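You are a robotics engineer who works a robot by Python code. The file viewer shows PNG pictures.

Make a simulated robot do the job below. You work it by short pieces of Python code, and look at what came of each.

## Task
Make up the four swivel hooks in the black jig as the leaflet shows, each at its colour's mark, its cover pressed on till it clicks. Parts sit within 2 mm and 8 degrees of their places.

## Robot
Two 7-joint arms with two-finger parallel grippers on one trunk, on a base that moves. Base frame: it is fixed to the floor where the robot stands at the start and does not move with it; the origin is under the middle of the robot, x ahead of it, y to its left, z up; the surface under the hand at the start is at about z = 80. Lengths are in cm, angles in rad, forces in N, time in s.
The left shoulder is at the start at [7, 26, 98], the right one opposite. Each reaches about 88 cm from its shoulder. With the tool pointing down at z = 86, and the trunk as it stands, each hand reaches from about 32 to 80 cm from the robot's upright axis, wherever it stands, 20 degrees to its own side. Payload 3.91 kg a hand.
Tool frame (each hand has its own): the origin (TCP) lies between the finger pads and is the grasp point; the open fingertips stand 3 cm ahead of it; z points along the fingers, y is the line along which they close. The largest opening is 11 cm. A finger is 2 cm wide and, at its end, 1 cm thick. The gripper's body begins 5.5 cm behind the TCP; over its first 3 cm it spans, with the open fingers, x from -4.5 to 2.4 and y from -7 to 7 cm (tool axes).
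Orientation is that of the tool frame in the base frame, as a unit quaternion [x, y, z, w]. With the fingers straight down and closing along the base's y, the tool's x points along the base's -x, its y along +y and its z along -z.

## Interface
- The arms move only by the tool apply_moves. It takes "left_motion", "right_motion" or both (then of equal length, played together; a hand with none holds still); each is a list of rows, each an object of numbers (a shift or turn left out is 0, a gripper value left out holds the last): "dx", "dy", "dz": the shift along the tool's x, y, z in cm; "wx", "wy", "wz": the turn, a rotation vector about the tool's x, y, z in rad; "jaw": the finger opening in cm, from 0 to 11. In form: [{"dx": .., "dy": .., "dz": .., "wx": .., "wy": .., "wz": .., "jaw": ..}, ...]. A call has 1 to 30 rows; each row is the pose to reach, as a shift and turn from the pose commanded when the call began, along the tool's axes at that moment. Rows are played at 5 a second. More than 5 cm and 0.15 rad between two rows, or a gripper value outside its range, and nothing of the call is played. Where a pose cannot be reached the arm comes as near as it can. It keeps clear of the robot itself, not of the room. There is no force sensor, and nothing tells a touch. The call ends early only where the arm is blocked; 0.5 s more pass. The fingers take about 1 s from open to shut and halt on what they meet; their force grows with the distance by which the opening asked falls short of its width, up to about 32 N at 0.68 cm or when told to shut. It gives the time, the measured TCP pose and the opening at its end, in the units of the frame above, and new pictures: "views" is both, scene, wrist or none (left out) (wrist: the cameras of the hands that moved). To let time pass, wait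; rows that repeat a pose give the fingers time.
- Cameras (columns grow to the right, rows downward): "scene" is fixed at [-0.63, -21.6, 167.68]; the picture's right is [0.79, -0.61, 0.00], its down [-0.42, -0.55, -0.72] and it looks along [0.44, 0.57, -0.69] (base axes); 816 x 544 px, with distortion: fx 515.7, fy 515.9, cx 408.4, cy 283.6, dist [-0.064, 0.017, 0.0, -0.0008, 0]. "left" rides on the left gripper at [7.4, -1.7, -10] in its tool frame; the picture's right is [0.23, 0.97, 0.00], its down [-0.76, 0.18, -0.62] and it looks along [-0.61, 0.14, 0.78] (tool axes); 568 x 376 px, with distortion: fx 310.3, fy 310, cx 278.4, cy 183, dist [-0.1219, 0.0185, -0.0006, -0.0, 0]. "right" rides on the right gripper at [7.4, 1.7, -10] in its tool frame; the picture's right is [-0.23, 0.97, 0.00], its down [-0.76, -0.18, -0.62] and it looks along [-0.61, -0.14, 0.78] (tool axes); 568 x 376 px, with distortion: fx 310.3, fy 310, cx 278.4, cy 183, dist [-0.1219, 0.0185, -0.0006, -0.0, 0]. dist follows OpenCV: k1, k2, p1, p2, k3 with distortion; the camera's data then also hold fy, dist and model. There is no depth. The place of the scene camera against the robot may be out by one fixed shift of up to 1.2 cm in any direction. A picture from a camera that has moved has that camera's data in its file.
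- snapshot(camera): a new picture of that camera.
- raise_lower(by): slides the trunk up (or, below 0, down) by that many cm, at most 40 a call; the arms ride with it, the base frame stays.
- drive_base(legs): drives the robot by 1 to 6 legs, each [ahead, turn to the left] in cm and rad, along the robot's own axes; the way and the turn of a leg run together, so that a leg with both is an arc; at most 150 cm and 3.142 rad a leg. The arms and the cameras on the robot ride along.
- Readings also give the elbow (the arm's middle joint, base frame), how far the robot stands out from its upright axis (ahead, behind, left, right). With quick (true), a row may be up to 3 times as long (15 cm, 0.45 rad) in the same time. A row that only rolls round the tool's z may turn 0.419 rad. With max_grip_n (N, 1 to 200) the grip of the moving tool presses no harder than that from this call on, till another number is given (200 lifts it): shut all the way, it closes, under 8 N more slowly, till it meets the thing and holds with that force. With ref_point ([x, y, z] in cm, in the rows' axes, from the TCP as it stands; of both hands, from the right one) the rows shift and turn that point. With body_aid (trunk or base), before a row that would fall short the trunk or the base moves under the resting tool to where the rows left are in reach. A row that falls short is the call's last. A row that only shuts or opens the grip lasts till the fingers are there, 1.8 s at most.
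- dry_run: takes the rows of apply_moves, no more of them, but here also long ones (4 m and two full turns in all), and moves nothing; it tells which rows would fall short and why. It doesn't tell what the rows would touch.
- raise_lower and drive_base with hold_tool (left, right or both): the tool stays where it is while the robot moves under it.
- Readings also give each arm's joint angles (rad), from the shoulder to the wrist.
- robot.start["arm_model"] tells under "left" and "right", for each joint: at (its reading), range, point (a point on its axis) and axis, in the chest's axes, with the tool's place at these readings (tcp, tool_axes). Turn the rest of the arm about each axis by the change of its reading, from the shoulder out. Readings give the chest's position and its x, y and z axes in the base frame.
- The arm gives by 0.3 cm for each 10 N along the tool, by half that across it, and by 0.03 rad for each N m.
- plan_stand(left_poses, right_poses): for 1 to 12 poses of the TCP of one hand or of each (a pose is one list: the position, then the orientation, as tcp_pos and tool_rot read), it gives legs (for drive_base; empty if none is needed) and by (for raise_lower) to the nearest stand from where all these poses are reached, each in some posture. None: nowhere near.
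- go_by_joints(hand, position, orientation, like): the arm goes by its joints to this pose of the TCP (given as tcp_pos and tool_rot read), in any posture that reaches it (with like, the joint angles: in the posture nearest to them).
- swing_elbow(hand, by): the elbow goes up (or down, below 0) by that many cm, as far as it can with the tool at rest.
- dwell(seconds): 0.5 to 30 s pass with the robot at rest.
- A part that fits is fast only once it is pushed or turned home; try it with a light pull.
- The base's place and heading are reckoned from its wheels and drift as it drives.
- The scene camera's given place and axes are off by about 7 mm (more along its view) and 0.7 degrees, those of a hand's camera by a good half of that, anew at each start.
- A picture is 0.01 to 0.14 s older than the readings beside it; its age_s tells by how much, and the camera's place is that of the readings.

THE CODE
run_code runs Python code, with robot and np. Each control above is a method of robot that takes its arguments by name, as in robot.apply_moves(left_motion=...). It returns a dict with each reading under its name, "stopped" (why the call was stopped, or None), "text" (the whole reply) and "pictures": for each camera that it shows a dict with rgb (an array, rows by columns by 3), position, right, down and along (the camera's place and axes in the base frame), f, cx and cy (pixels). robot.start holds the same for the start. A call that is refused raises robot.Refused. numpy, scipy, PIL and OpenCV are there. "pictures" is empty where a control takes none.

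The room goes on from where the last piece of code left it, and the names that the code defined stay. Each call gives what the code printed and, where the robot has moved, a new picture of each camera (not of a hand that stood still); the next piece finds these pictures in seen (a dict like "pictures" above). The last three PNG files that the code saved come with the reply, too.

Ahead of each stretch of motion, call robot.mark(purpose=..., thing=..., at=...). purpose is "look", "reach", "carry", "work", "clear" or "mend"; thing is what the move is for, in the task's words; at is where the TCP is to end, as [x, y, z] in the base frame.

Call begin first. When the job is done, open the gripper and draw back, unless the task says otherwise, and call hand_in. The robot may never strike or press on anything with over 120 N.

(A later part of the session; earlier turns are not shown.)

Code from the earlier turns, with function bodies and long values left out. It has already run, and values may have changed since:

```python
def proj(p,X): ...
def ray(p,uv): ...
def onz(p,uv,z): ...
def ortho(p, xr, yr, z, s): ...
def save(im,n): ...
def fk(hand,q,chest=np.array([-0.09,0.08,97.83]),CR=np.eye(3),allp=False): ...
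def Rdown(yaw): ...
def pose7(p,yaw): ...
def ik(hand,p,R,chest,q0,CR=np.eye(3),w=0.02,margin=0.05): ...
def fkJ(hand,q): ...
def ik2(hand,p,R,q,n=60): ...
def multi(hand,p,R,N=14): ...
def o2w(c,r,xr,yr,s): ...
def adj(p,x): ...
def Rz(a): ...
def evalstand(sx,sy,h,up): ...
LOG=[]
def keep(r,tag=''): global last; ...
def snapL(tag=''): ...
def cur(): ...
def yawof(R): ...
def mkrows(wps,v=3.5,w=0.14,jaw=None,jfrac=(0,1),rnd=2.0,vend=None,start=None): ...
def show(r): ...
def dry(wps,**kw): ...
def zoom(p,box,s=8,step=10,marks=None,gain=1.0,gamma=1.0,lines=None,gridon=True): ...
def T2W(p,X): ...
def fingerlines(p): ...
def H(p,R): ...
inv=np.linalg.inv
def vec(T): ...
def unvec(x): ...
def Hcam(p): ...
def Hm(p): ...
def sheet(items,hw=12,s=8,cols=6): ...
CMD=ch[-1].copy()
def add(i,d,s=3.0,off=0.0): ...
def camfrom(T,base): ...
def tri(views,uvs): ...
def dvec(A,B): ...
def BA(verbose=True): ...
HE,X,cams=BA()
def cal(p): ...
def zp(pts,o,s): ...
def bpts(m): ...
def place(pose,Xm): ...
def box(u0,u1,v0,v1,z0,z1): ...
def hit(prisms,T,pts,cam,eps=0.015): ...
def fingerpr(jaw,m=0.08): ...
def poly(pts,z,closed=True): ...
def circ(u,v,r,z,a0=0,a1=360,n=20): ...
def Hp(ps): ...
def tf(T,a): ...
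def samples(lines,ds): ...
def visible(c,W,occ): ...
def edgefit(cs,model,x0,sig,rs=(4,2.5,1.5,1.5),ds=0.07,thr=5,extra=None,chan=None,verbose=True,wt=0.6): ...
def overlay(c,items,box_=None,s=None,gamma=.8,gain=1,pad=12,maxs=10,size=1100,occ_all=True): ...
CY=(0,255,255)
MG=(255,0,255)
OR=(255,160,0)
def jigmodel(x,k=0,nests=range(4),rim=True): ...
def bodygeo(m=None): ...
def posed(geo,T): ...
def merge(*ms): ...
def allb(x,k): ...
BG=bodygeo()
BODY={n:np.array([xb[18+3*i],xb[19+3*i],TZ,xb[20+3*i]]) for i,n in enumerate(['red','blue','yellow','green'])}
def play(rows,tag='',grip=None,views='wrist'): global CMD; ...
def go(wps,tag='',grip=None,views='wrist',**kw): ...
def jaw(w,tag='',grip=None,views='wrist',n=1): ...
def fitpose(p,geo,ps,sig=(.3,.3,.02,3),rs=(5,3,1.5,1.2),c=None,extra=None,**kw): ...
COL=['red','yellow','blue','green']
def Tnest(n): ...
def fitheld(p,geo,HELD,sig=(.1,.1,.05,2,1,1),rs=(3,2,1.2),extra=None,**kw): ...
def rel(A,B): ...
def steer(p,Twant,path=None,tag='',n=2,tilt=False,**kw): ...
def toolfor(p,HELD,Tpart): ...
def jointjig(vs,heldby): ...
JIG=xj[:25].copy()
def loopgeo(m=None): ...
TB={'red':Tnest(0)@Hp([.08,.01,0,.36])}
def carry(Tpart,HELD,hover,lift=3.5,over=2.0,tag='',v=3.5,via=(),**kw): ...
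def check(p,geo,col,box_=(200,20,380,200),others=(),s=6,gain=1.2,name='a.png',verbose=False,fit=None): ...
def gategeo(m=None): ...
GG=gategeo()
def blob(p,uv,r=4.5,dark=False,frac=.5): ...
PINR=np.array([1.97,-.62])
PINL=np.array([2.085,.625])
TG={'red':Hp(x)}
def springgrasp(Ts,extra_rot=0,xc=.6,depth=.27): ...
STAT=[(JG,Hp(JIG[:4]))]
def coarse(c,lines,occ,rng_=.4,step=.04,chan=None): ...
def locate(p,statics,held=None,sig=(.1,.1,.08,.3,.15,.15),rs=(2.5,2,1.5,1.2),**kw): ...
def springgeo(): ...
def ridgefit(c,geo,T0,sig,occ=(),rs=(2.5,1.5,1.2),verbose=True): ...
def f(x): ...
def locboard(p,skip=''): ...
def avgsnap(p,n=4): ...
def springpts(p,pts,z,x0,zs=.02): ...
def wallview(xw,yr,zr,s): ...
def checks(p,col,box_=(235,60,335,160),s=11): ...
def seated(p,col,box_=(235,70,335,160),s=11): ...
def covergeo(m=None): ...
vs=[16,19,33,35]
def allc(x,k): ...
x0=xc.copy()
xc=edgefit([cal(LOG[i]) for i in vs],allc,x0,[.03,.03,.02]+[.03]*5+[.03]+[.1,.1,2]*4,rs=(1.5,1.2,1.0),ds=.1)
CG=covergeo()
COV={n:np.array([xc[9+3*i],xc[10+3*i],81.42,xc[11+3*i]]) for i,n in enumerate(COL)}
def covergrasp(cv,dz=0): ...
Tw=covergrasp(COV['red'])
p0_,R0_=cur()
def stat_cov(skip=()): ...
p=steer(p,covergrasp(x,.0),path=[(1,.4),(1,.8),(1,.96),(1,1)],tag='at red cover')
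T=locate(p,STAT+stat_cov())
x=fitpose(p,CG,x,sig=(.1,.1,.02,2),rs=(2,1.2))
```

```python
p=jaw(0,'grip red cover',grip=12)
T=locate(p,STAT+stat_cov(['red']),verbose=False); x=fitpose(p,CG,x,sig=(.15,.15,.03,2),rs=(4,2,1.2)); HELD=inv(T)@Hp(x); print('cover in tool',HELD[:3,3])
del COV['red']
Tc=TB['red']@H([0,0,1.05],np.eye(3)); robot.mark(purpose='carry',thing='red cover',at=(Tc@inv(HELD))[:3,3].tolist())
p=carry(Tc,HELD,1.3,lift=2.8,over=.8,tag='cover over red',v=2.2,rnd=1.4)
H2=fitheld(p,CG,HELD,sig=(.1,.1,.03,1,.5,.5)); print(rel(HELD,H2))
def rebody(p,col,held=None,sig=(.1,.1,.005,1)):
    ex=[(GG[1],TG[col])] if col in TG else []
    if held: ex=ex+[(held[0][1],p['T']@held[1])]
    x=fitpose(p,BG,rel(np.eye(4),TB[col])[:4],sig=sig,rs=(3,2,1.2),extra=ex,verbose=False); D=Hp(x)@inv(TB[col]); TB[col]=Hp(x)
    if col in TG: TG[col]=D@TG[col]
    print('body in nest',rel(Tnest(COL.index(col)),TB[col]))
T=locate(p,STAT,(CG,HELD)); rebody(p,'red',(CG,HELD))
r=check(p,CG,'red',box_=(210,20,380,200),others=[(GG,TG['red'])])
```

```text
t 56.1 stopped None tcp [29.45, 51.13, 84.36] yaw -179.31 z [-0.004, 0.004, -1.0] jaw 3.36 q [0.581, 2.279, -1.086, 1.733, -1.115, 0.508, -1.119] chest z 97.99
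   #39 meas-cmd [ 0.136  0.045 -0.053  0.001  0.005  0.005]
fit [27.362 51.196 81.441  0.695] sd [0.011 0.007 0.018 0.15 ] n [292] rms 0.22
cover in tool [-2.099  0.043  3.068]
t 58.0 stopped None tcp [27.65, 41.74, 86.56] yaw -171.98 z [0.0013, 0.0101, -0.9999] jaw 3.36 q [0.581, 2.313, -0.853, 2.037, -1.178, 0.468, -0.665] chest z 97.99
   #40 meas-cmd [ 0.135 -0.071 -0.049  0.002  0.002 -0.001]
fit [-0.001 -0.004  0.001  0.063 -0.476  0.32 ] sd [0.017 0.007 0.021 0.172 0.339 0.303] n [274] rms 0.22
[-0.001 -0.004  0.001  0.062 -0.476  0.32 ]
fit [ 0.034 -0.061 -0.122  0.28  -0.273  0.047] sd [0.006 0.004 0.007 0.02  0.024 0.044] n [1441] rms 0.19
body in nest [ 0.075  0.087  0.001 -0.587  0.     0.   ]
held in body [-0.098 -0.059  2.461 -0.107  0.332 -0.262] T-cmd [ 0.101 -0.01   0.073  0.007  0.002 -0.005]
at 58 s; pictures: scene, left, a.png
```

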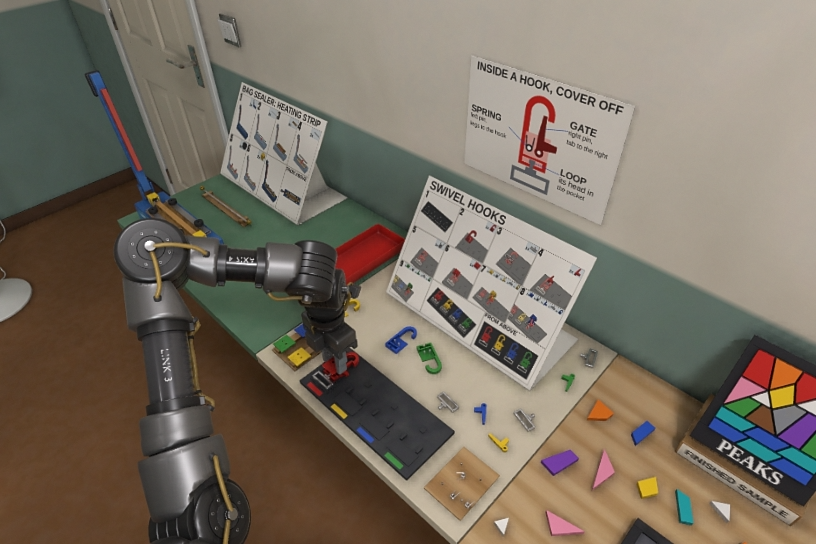

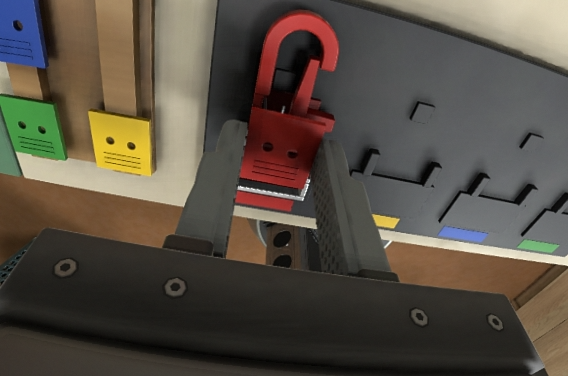

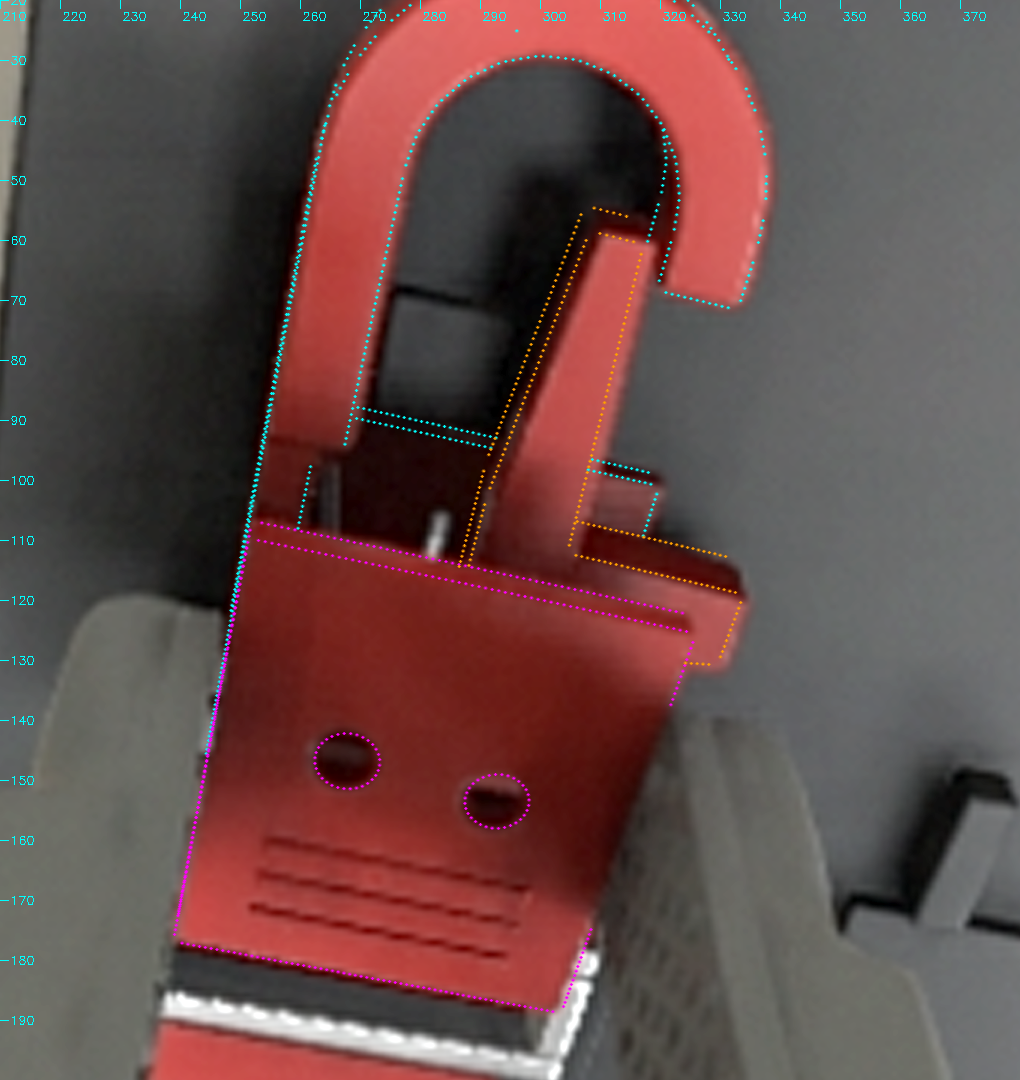

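```python
def nojig(col,held=None):
    return [(BG[1]+[box(-2.4,0,-2.4,2.4,0,1)],TB[col])]
def locjig(p,held=None,sig=(.1,.1,.08,.3,.15,.15),verbose=False):
    """pose from the jig alone, parts in the nests only as occluders"""
    st=STAT+[(([np.zeros((2,3))+[[0,0,-5],[0.01,0,-5]]],BG[1]+[box(-2.4,0,-2.4,2.4,0,1),box(0,6,-2.6,1.7,0,1.3)]),TB[n]) for n in TB]
    return locate(p,st,held,sig=sig,verbose=verbose)
for i in (35,36,37,38): locjig(LOG[i]); 
locjig(p,(CG,HELD)); print(dvec(p['T'],CMD))
for i in (22,35,36,37,38):
    c=cal(LOG[i]); Tn=Tnest(0)
    for nm,pin in (('L',PINL),('R',PINR)):
        W0=tf(Tn,[pin[0]+.07,pin[1],1.25])
        if visible(c,W0,[])[0]: print(i,nm,tf(inv(Tn),onz(c,[blob(c,proj(c,W0)[0],4)],JIG[2]+1.22))[0]-[*pin,0])
chroma=lambda a:np.dstack([(a[...,k]+4)/(a.sum(2)+12)*400 for k in range(3)]).astype(np.float32)
for vs in ([36],[37],[38],[40],[36,37,38,40]):
    cs=[cal(LOG[i]) for i in vs]
    x=edgefit(cs,lambda x,k:posed(BG,Tnest(0)@Hp(x)),[.07,0,0,0],[.1,.1,.005,1],rs=(2.5,1.5,1.2),extra=lambda k:[(GG[1],TG['red'])]+([(CG[1],p['T']@HELD)] if vs[k]==40 else []))
save(overlay(cal(LOG[38]),[(*posed(BG,Tnest(0)@Hp(x)),CY),([tf(Tnest(0)@Hp(x),circ(*q,.19,1.22)) for q in(PINL,PINR)],[],MG)]),'a.png')
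save(overlay(cal(p),[(*posed(BG,Tnest(0)@Hp(x)),CY),(*posed(CG,p['T']@HELD),MG)],box_=(230,0,360,140),s=8,gain=1.5),'b.png')
```

```text
[ 0.1   -0.009  0.072  0.007  0.002 -0.005]
22 L [0.056 0.011 1.22 ]
22 R [0.058 0.015 1.22 ]
35 L [ 0.261 -0.226  1.22 ]
36 L [-0.04  -0.004  1.22 ]
37 L [-0.042 -0.062  1.22 ]
37 R [-0.063 -0.054  1.22 ]
38 L [-0.055 -0.047  1.22 ]
38 R [-0.043 -0.081  1.22 ]
fit [0.022 0.001 0.004 0.276] sd [0.004 0.006 0.005 0.074] n [372] rms 0.30
fit [-0.     0.005  0.002  0.434] sd [0.006 0.007 0.005 0.091] n [460] rms 0.25
fit [0.005 0.003 0.002 0.517] sd [0.006 0.007 0.005 0.089] n [462] rms 0.26
fit [ 0.074  0.084  0.002 -0.526] sd [0.005 0.008 0.005 0.106] n [310] rms 0.35
fit [0.017 0.011 0.007 0.277] sd [0.003 0.004 0.003 0.048] n [371, 469, 478, 212] rms 0.31
at 58 s; pictures: a.png, b.png
```

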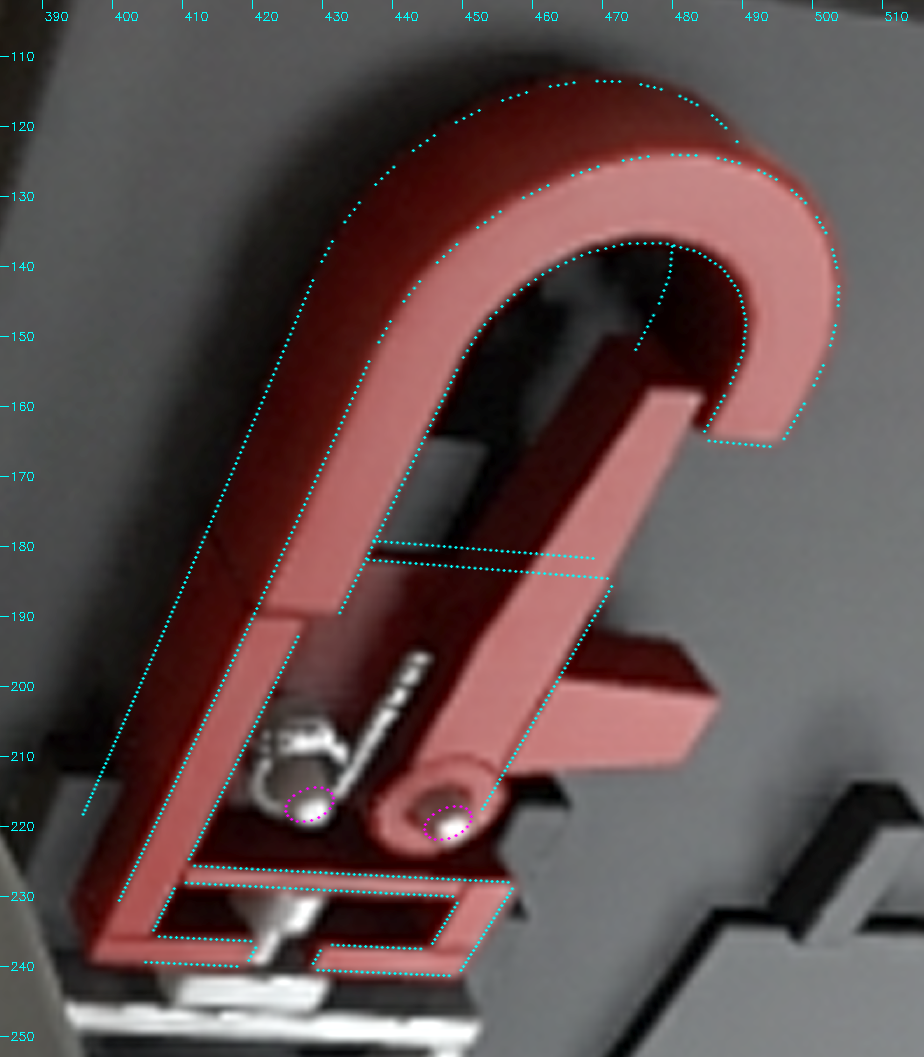

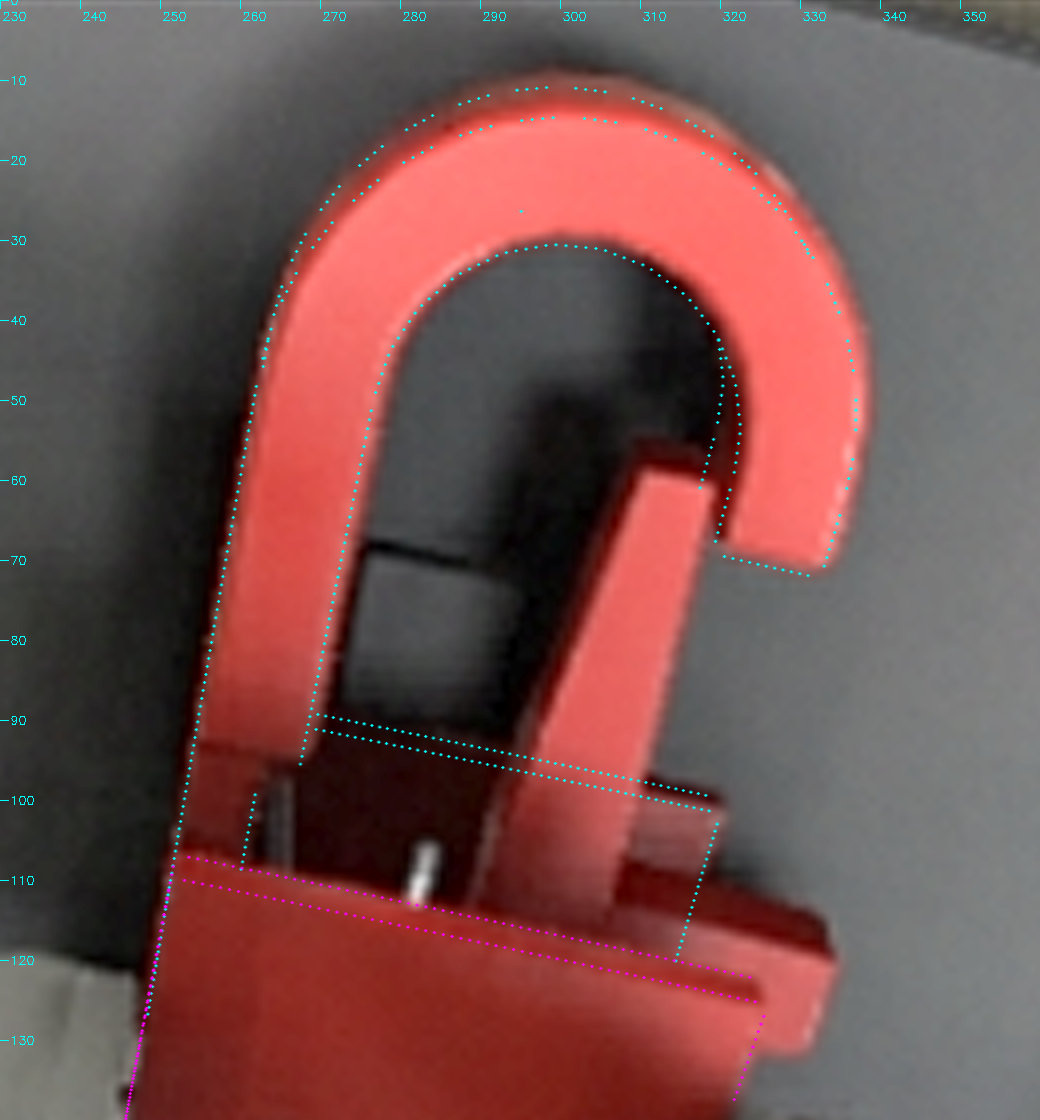

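```python
TB['red']=Tnest(0)@Hp([.03,-.015,0,.15]); TG['red']=TB['red']@Hp([1.97,-.62,.25,-1.2])
PINL=np.array([2.09,.62]);PINR=np.array([1.99,-.62])
def checkc(p,col,box_=(225,80,345,200),s=9):
    T=locjig(p,(CG,HELD)); r=rel(TB[col],T@HELD); print('cover in body',r,'T-cmd',dvec(T,CMD))
    pin=[tf(TB[col],circ(*q,.13,1.28)) for q in(PINL,PINR)]
    save(overlay(cal(p),[(pin,[],CY),(*posed(CG,T@HELD),MG),(*posed(BG,TB[col]),OR)],box_=box_,s=s,gain=1.6,occ_all=False),'a.png'); return r
p=steer(p,toolfor(p,HELD,TB['red']@Hp([0,0,1.40,0])),path=[(.8,.4),(1,.8),(1,.96),(1,1)],tag='cover low')
avgsnap(p,2); r=checkc(p,'red')
```

```text
t 58.9 stopped None tcp [27.68, 41.88, 85.65] yaw -171.28 z [0.0012, 0.0101, -0.9999] jaw 3.36 q [0.59, 2.295, -0.878, 2.039, -1.168, 0.442, -0.648] chest z 97.99
   #41 meas-cmd [ 0.107  0.081  0.103  0.002  0.002 -0.003]
cover in body [ 0.041  0.134  1.408 -0.012  0.396 -0.206] T-cmd [ 0.121  0.133  0.079  0.008  0.003 -0.006]
at 59 s; pictures: scene, left, a.png
```

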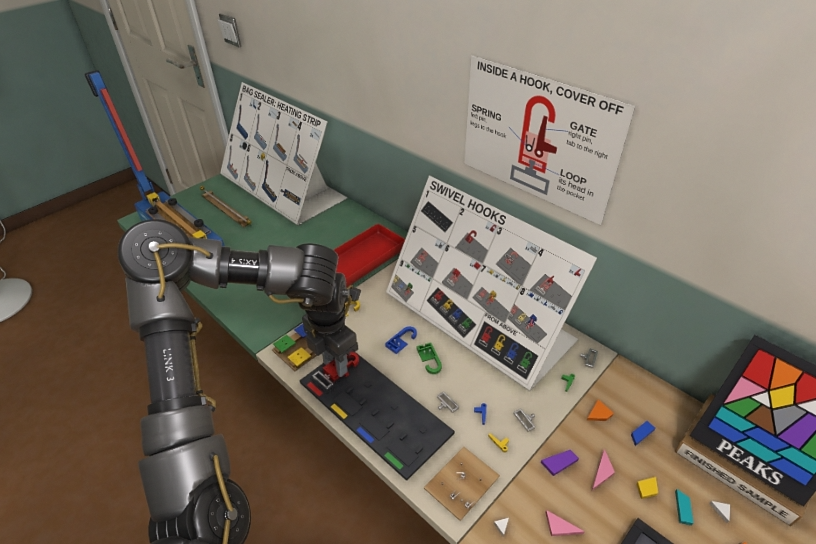

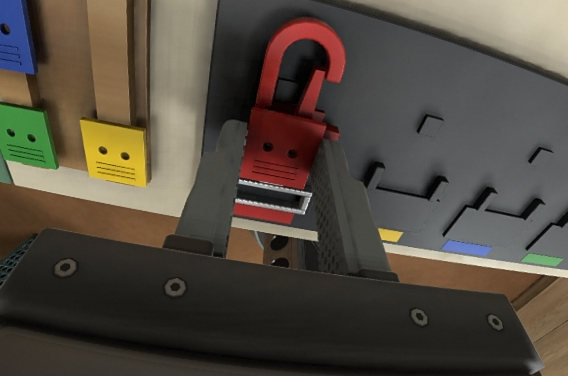

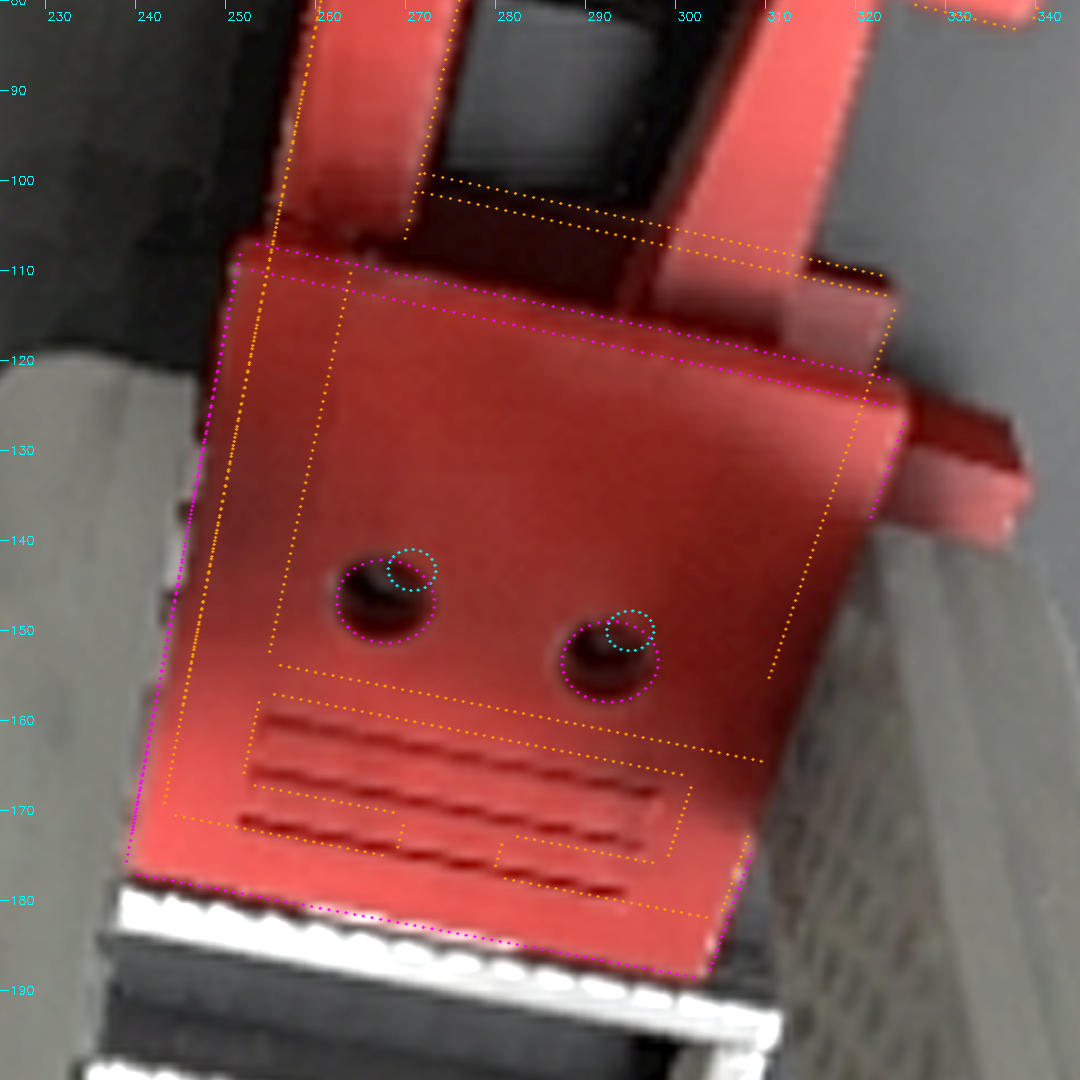

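```python
p=steer(p,toolfor(p,HELD,TB['red']@Hp([0.01,0.04,1.03,0])),path=[(1,.05),(1,.2),(1,.6),(1,1)],tag='cover on')
avgsnap(p,2); H2=fitheld(p,CG,HELD,sig=(.1,.1,.1,1,3,3)); print(rel(HELD,H2)); r=checkc(p,'red')
```

```text
t 60.1 stopped None tcp [27.65, 41.78, 85.18] yaw -171.28 z [0.0032, 0.0103, -0.9999] jaw 3.36 q [0.592, 2.29, -0.88, 2.047, -1.164, 0.435, -0.639] chest z 98.0
   #42 meas-cmd [ 0.091  0.081  0.01   0.002  0.    -0.003]
fit [-0.016 -0.004 -0.014 -0.154 -0.849  0.546] sd [0.019 0.007 0.023 0.177 0.459 0.322] n [274] rms 0.20
[-0.016 -0.004 -0.014 -0.158 -0.849  0.546]
cover in body [-0.05  -0.067  1.143 -0.03   0.377 -0.239] T-cmd [ 0.075  0.02   0.192  0.008  0.002 -0.006]
at 60 s; pictures: scene, a.png
```

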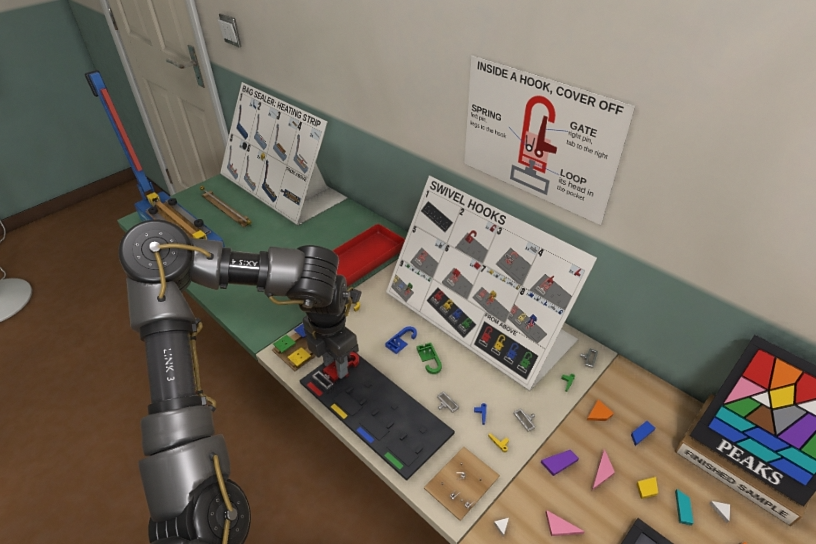

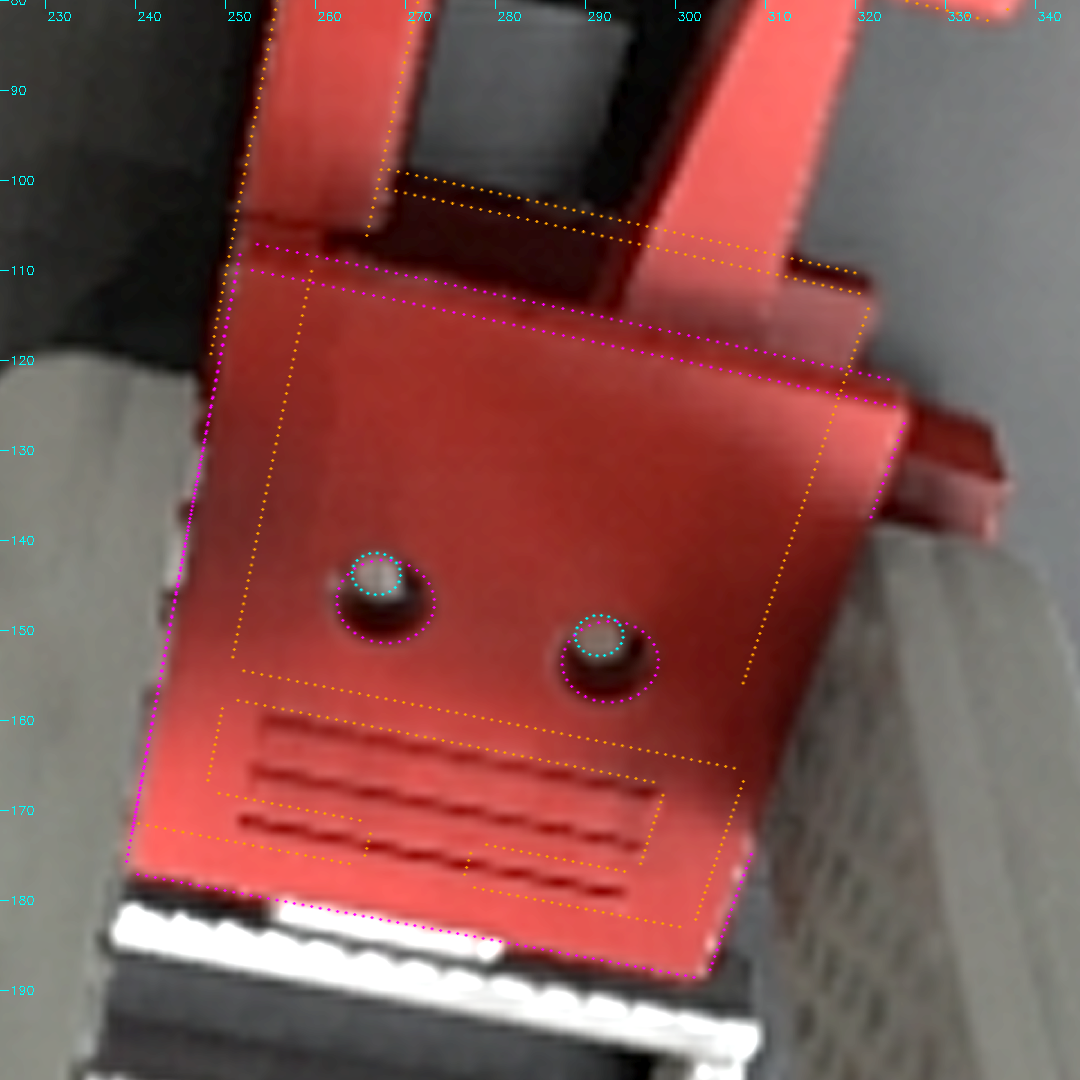

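```python
robot.mark(purpose='work',thing='red cover',at=(cur()[0]-[0,0,.2]).tolist())
p=play([dict(dx=.04,dy=-.04,dz=.02),dict(dx=.04,dy=-.04,dz=.15),dict(dx=.04,dy=-.04,dz=.3),dict(dx=.04,dy=-.04,dz=.45)],'cover press',grip=30)
avgsnap(p,2); H2=fitheld(p,CG,HELD,sig=(.1,.1,.1,1,3,3)); print(rel(HELD,H2)); r=checkc(p,'red')
```

```text
t 61.0 stopped None tcp [27.7, 41.83, 85.08] yaw -171.28 z [0.0032, 0.0103, -0.9999] jaw 3.29 q [0.593, 2.288, -0.885, 2.046, -1.162, 0.431, -0.641] chest z 97.91
   #43 meas-cmd [ 0.106  0.082  0.36   0.002  0.    -0.003]
fit [ 0.064  0.035  0.082 -0.232 -0.617 -0.36 ] sd [0.022 0.013 0.028 0.204 0.471 0.327] n [206] rms 0.15
[ 0.064  0.035  0.082 -0.23  -0.617 -0.36 ]
cover in body [-0.038 -0.033  1.033  0.014  0.364 -0.286] T-cmd [ 0.044  0.008  0.533  0.008  0.001 -0.005]
at 61 s; pictures: scene, a.png
```

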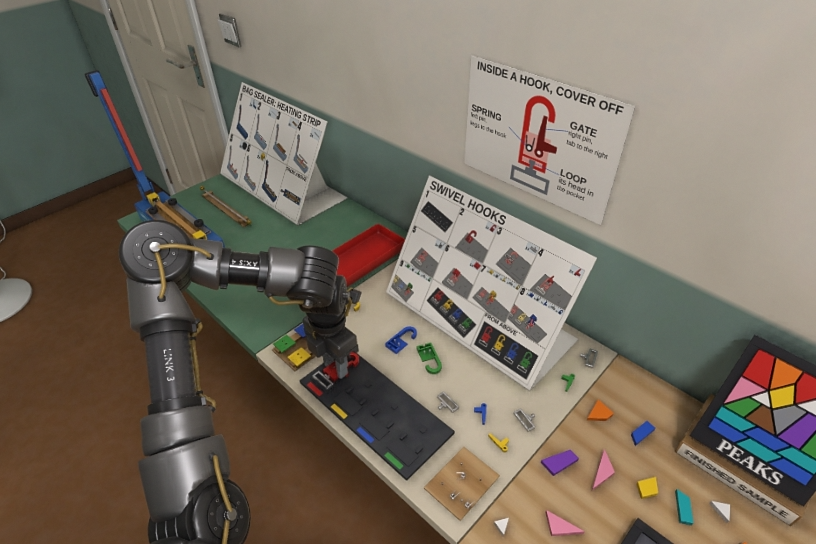

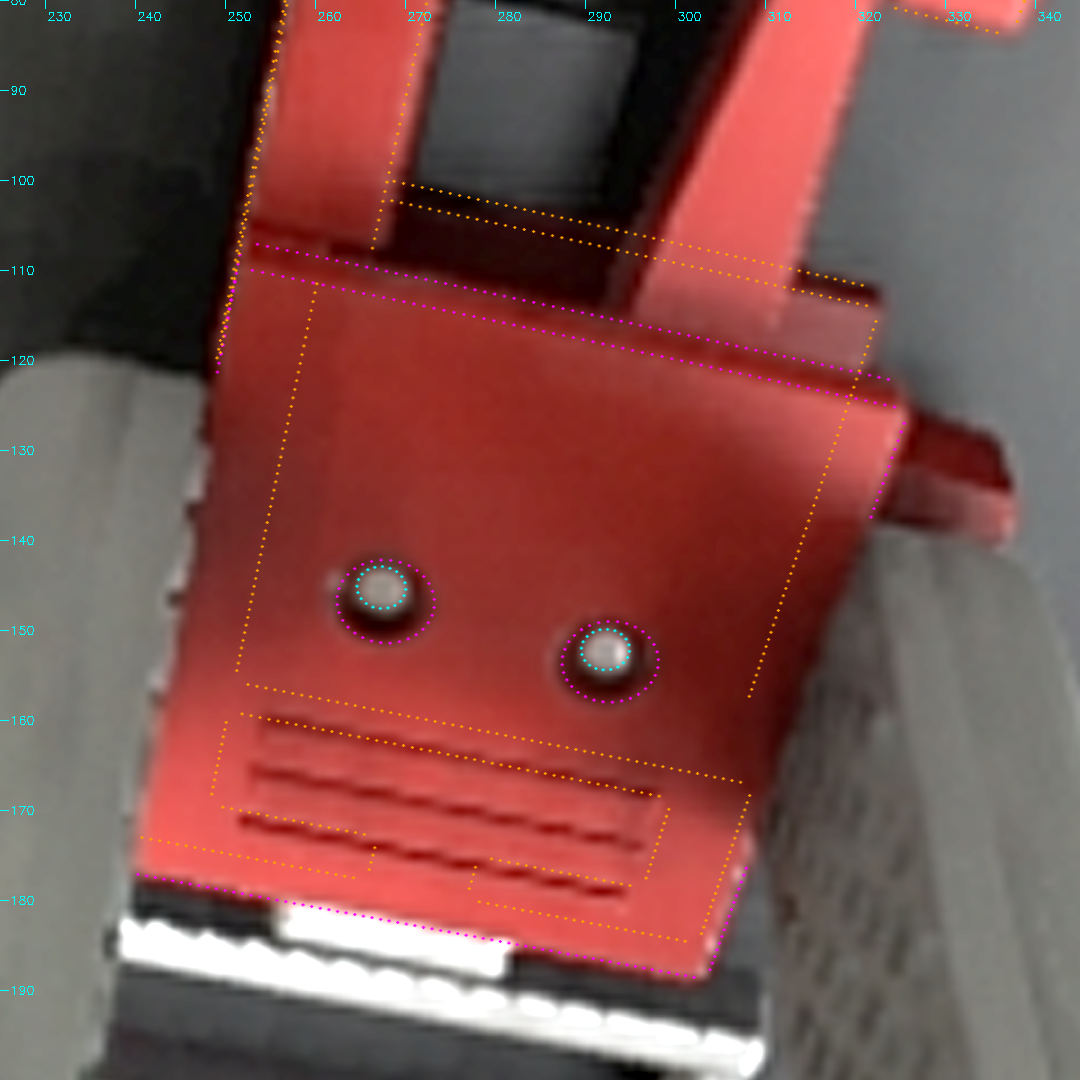

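```python
p=play([dict(dz=.2),dict(dz=.4)],'cover press 2')
avgsnap(p,2); H2=fitheld(p,CG,HELD,sig=(.1,.1,.02,1,1,1)); print(rel(HELD,H2)); r=checkc(p,'red')
```

```text
t 61.6 stopped None tcp [27.69, 41.83, 85.07] yaw -171.17 z [0.0071, 0.0126, -0.9999] jaw 3.29 q [0.597, 2.286, -0.888, 2.046, -1.161, 0.426, -0.639] chest z 98.12
   #44 meas-cmd [ 0.095  0.078  0.75   0.005 -0.004 -0.001]
fit [ 0.008  0.015  0.025 -0.03  -0.94   0.448] sd [0.016 0.011 0.018 0.206 0.445 0.31 ] n [200] rms 0.18
[ 0.008  0.015  0.025 -0.034 -0.94   0.448]
cover in body [-0.411 -0.363  0.552  0.623 -0.227  0.382] T-cmd [-0.247 -0.32   0.427 -0.005  0.011  0.005]
at 62 s; pictures: scene, a.png
```

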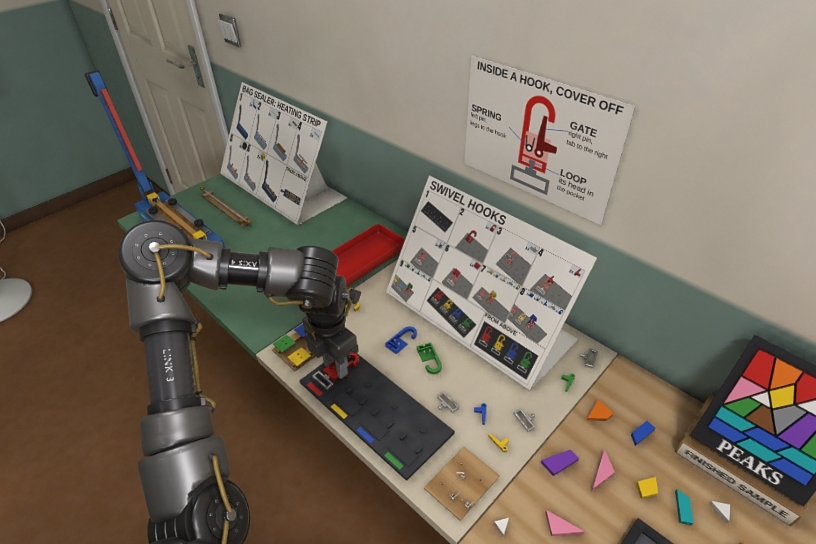

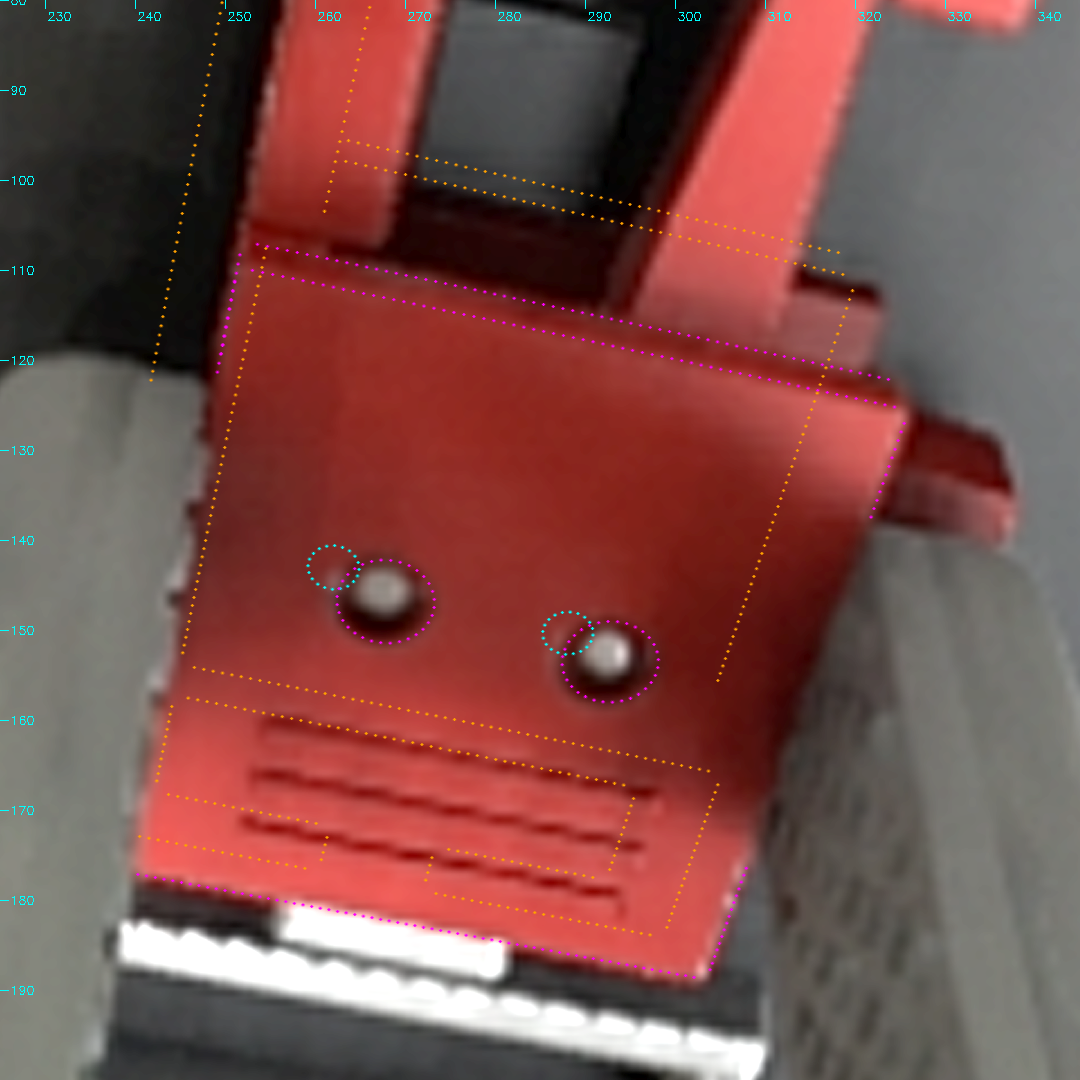

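```python
p=play([dict(dz=-.4),dict(dz=-.8),dict(dz=-1.0),dict(dz=-1.08)],'cover pull')
avgsnap(p,2); r=checkc(p,'red')
save(np.hstack([zoom(LOG[44],(225,0,365,215),5,gain=1.4),zoom(p,(225,0,365,215),5,gain=1.4)]),'b.png')
```

```text
t 62.7 stopped None tcp [27.64, 41.77, 85.38] yaw -171.28 z [0.0014, 0.0081, -1.0] jaw 3.29 q [0.592, 2.293, -0.88, 2.044, -1.166, 0.438, -0.641] chest z 98.0
   #45 meas-cmd [ 0.048  0.027 -0.02   0.     0.002 -0.003]
cover in body [-0.009 -0.021  1.215 -0.04   0.349 -0.234] T-cmd [ 0.076  0.029  0.033  0.007  0.002 -0.006]
at 63 s; pictures: scene, a.png, b.png
```

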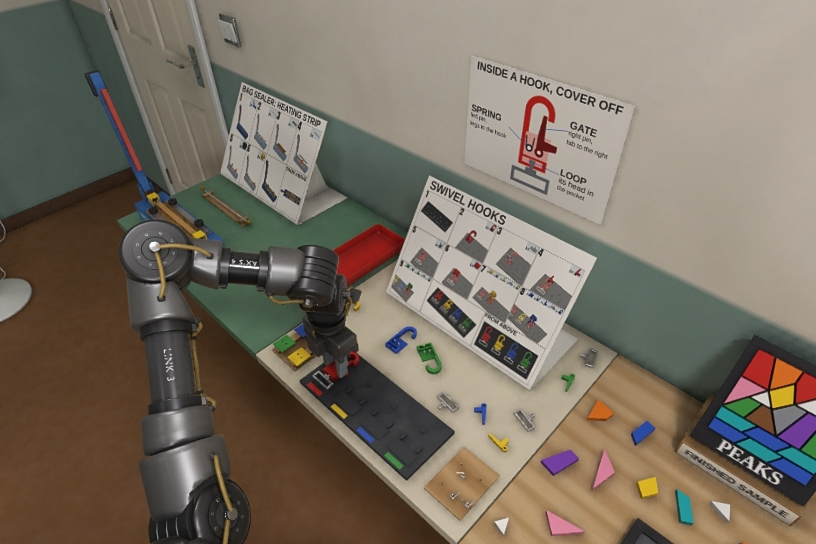

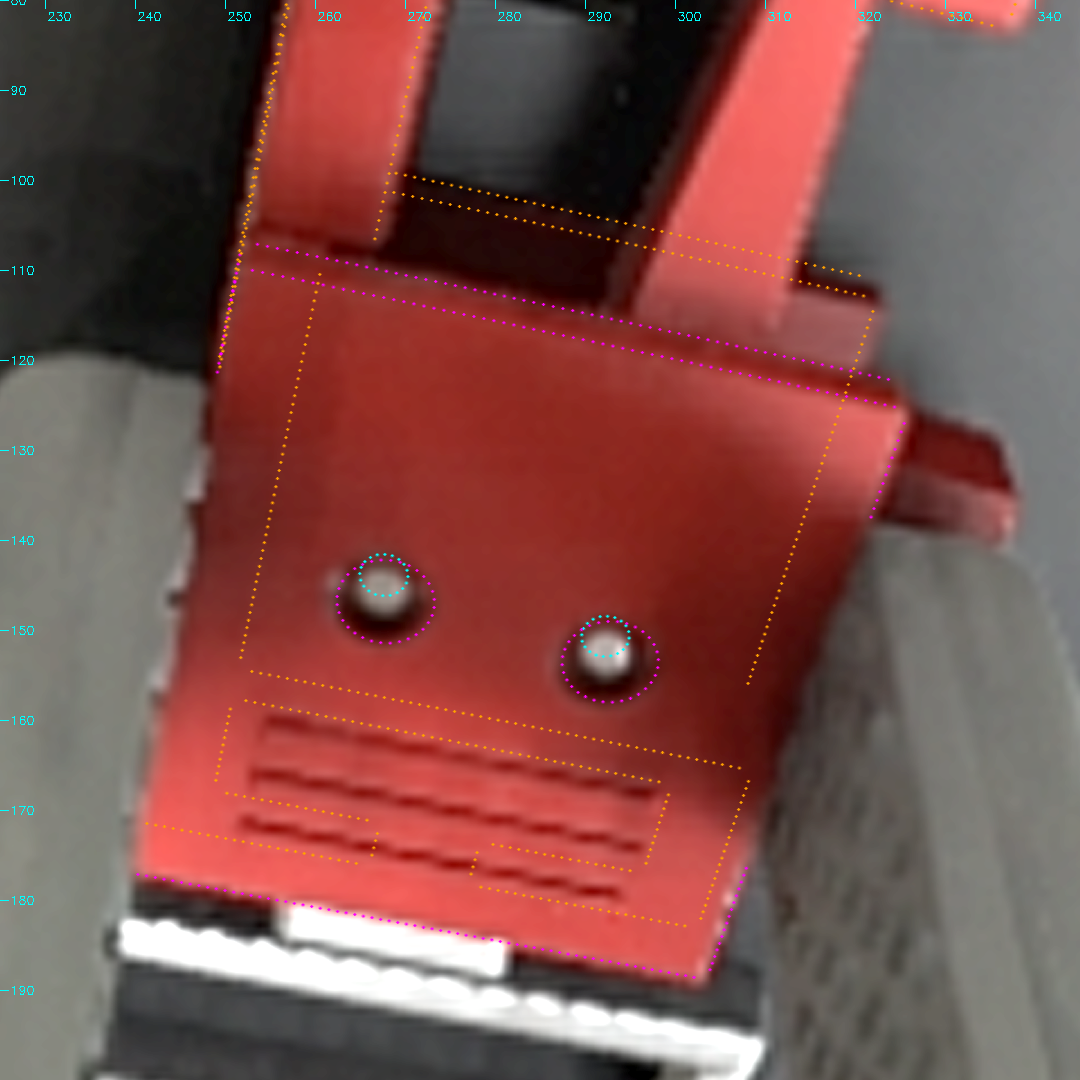

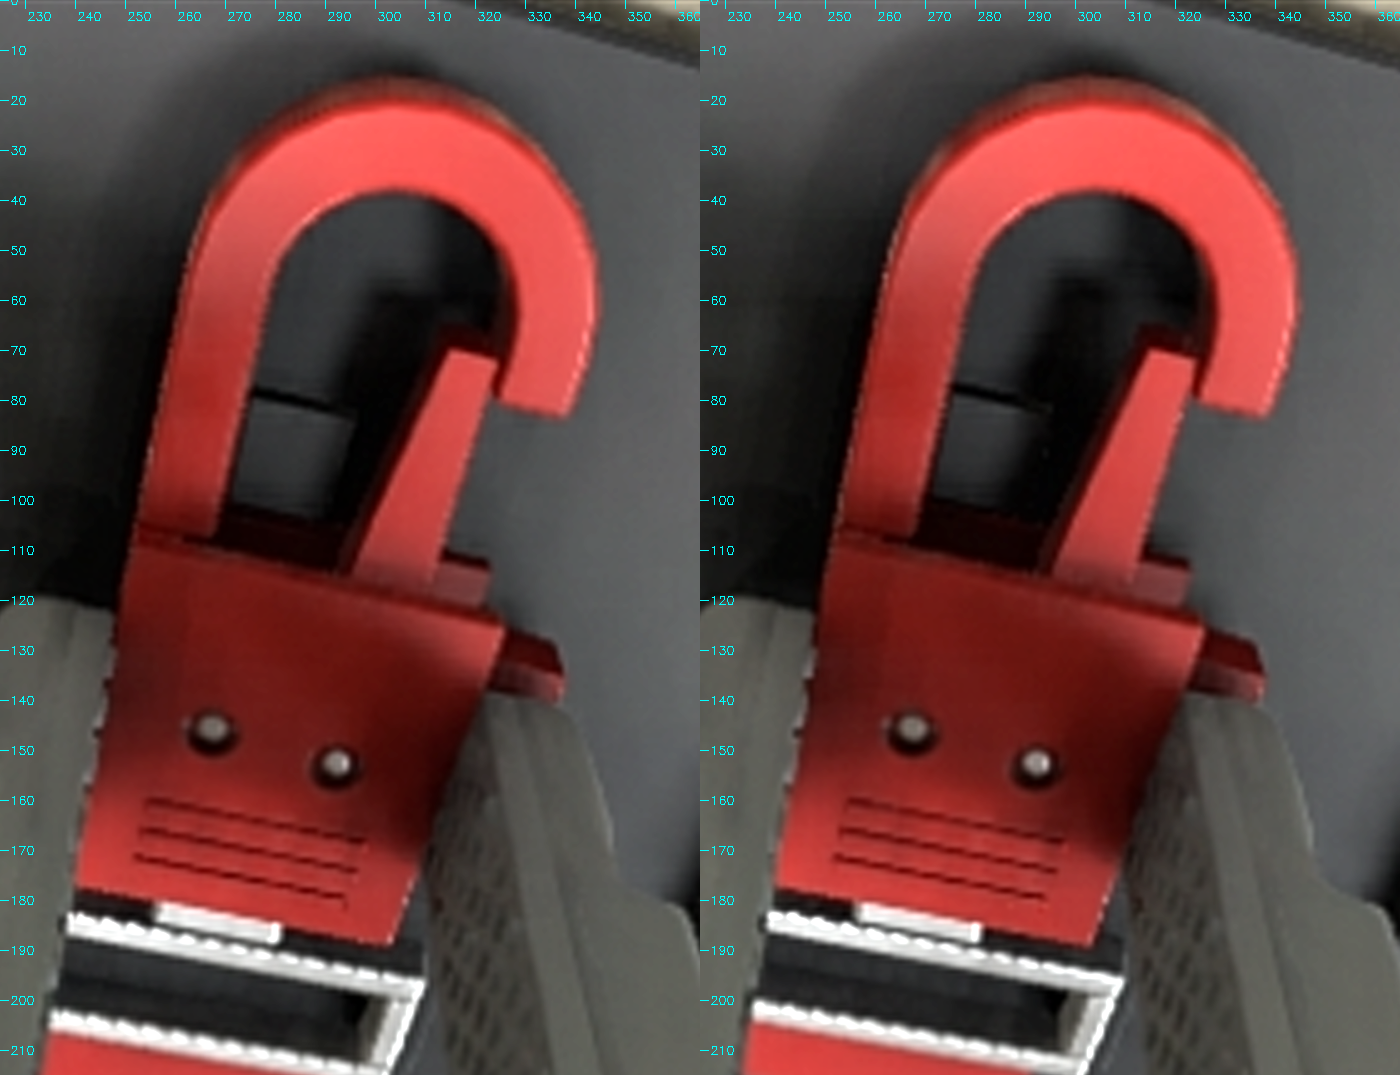

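```python
p=play([dict(dz=.12),dict(dz=.2)],'red set down',views='none') 
robot.mark(purpose='clear',thing='red cover',at=(cur()[0]+[0,0,3]).tolist())
p=jaw(4.4,'red released')
T=locjig(p,(CG,HELD)); x=fitpose(p,CG,rel(np.eye(4),TB['red']@H([0,0,1.05],np.eye(3)))[:4],sig=(.1,.1,.05,1),rs=(2.5,1.2)); print('cover in nest',rel(Tnest(0),Hp(x)))
for z in (80.15,82,83): print(z,onz(cal(LOG[4]),[(36,143),(0,25)],z),onz(cal(LOG[0]),[(370,33),(325,232)],z))
```

```text
t 63.3 stopped None tcp [27.61, 41.81, 85.22] yaw -171.28 z [0.0014, 0.0081, -1.0] jaw 3.29 q [0.592, 2.29, -0.883, 2.044, -1.164, 0.433, -0.641] chest z 98.02
t 63.9 stopped None tcp [27.68, 41.8, 85.12] yaw -171.28 z [0.0014, 0.0081, -1.0] jaw 4.42 q [0.593, 2.29, -0.883, 2.047, -1.162, 0.433, -0.639] chest z 98.01
   #46 meas-cmd [ 0.088  0.055 -0.08   0.     0.002 -0.003]
fit [25.645 41.496 82.282  8.72 ] sd [0.01  0.006 0.017 0.125] n [322] rms 0.17
cover in nest [ 0.068 -0.011  1.139 -0.14   0.     0.   ]
80.15 [[33.215 62.14  80.15 ]
 [41.226 63.086 80.15 ]] [[33.649 61.591 80.15 ]
 [65.734 66.824 80.15 ]]
82 [[34.794 60.667 82.   ]
 [41.957 61.513 82.   ]] [[33.387 61.012 82.   ]
 [63.855 65.981 82.   ]]
83 [[35.648 59.871 83.   ]
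 [42.352 60.663 83.   ]] [[33.246 60.699 83.   ]
 [62.84  65.526 83.   ]]
at 64 s; pictures: scene, left
```

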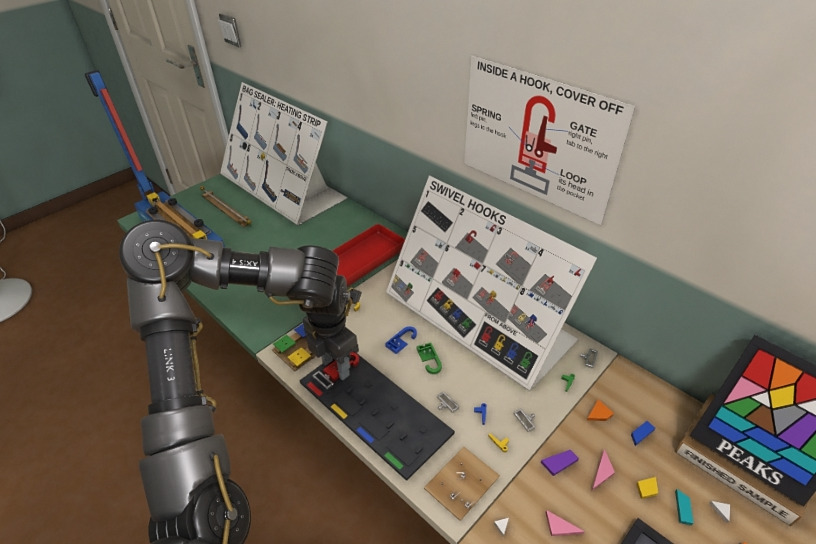

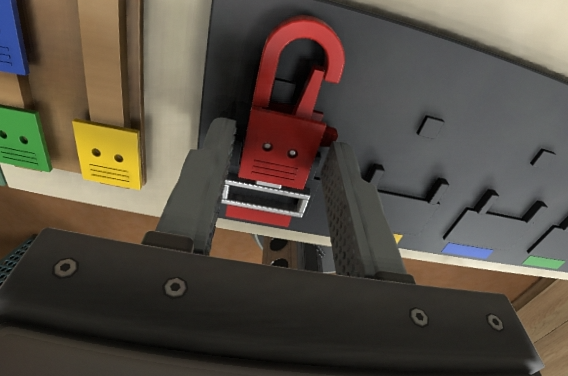

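```python
def locate(p,statics,held=None,sig=(.1,.1,.08,.3,.15,.15),rs=(2.5,2,1.5,1.2),**kw):
    c=camfrom(Hm(p)@HE,p); C=H(p['tcp'],np.eye(3)); D=lambda x:C@Hp(x)@inv(C)
    ex=[] if held is None else [(held[0][1],Hm(p)@held[1])]
    x0=np.zeros(6)
    if 'cmd' in p:
        dz=p['tcp'][2]-p['cmd'][2,3]-.05
        x0[2]=.4*dz-.03 if abs(dz)<.25 else -.08
    L,oc=merge(*[posed(g,D(x0)@T) for g,T in statics]); x0[:2]=coarse(c,L,oc+ex,rng_=.3)
    x=edgefit([c],lambda x,k:merge(*[posed(g,D(x)@T) for g,T in statics]),x0,sig,rs=rs,extra=lambda k:ex,ds=.1,**kw)
    p['T']=inv(D(x))@Hm(p); return p['T']
def approach(Tw,hover,jw,tag,lift=2.5,over=2.0,v=3.5,via=(),rnd=1.6,jfrac=(.3,1)):
    p0_,R0_=cur()
    return go([(p0_+[0,0,lift],R0_),*via,(Tw[:3,3]+[0,0,hover+over],Tw[:3,:3]),(Tw[:3,3]+[0,0,hover],Tw[:3,:3])],tag,jaw=jw,jfrac=jfrac,v=v,rnd=rnd)
def bodygrasp(b): 
    g=place(b,[.6,0,0])[0]; g[2]=b[2]+3.56; return H(g,Rdown(b[3]-180))
def fitfree(p,geo,ps,zs=.06,rng_=.4,yaws=3,extra=None,rs=(3,2,1.2)):
    """part on the table, in the picture's own frame"""
    c=cal(p); ps=np.array(ps,float); L,oc=posed(geo,Hp(ps)); ps[:2]+=coarse(c,L,oc,rng_=rng_)
    return fitpose(p,geo,ps,sig=(.2,.2,zs,yaws),rs=rs,extra=extra)
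DOWN=[(.8,.4),(1,.8),(1,.96),(1,1)]
col='yellow'; Tw=bodygrasp(BODY[col]); robot.mark(purpose='reach',thing='yellow hook body',at=Tw[:3,3].tolist())
p=approach(Tw,1.4,4.4,'above yellow body',lift=2.2,over=2.4)
x=fitfree(p,BG,BODY[col]); print('in tool',(inv(Hm(p))@Hp(x))[:3,3])
save(overlay(cal(p),[(*posed(BG,Hp(x)),CY)],pad=40),'a.png')
```

```text
t 66.8 stopped None tcp [35.51, 56.97, 85.06] yaw -179.77 z [0.002, 0.002, -1.0] jaw 4.42 q [0.323, 2.162, -1.045, 1.299, -1.075, 0.705, -1.347] chest z 98.01
   #47 meas-cmd [-0.1    0.242 -0.145  0.002  0.     0.003]
fit [35.163 56.811 80.044 -0.039] sd [0.006 0.004 0.013 0.061] n [549] rms 0.26
in tool [-0.357  0.167  5.015]
at 67 s; pictures: scene, left, a.png
```

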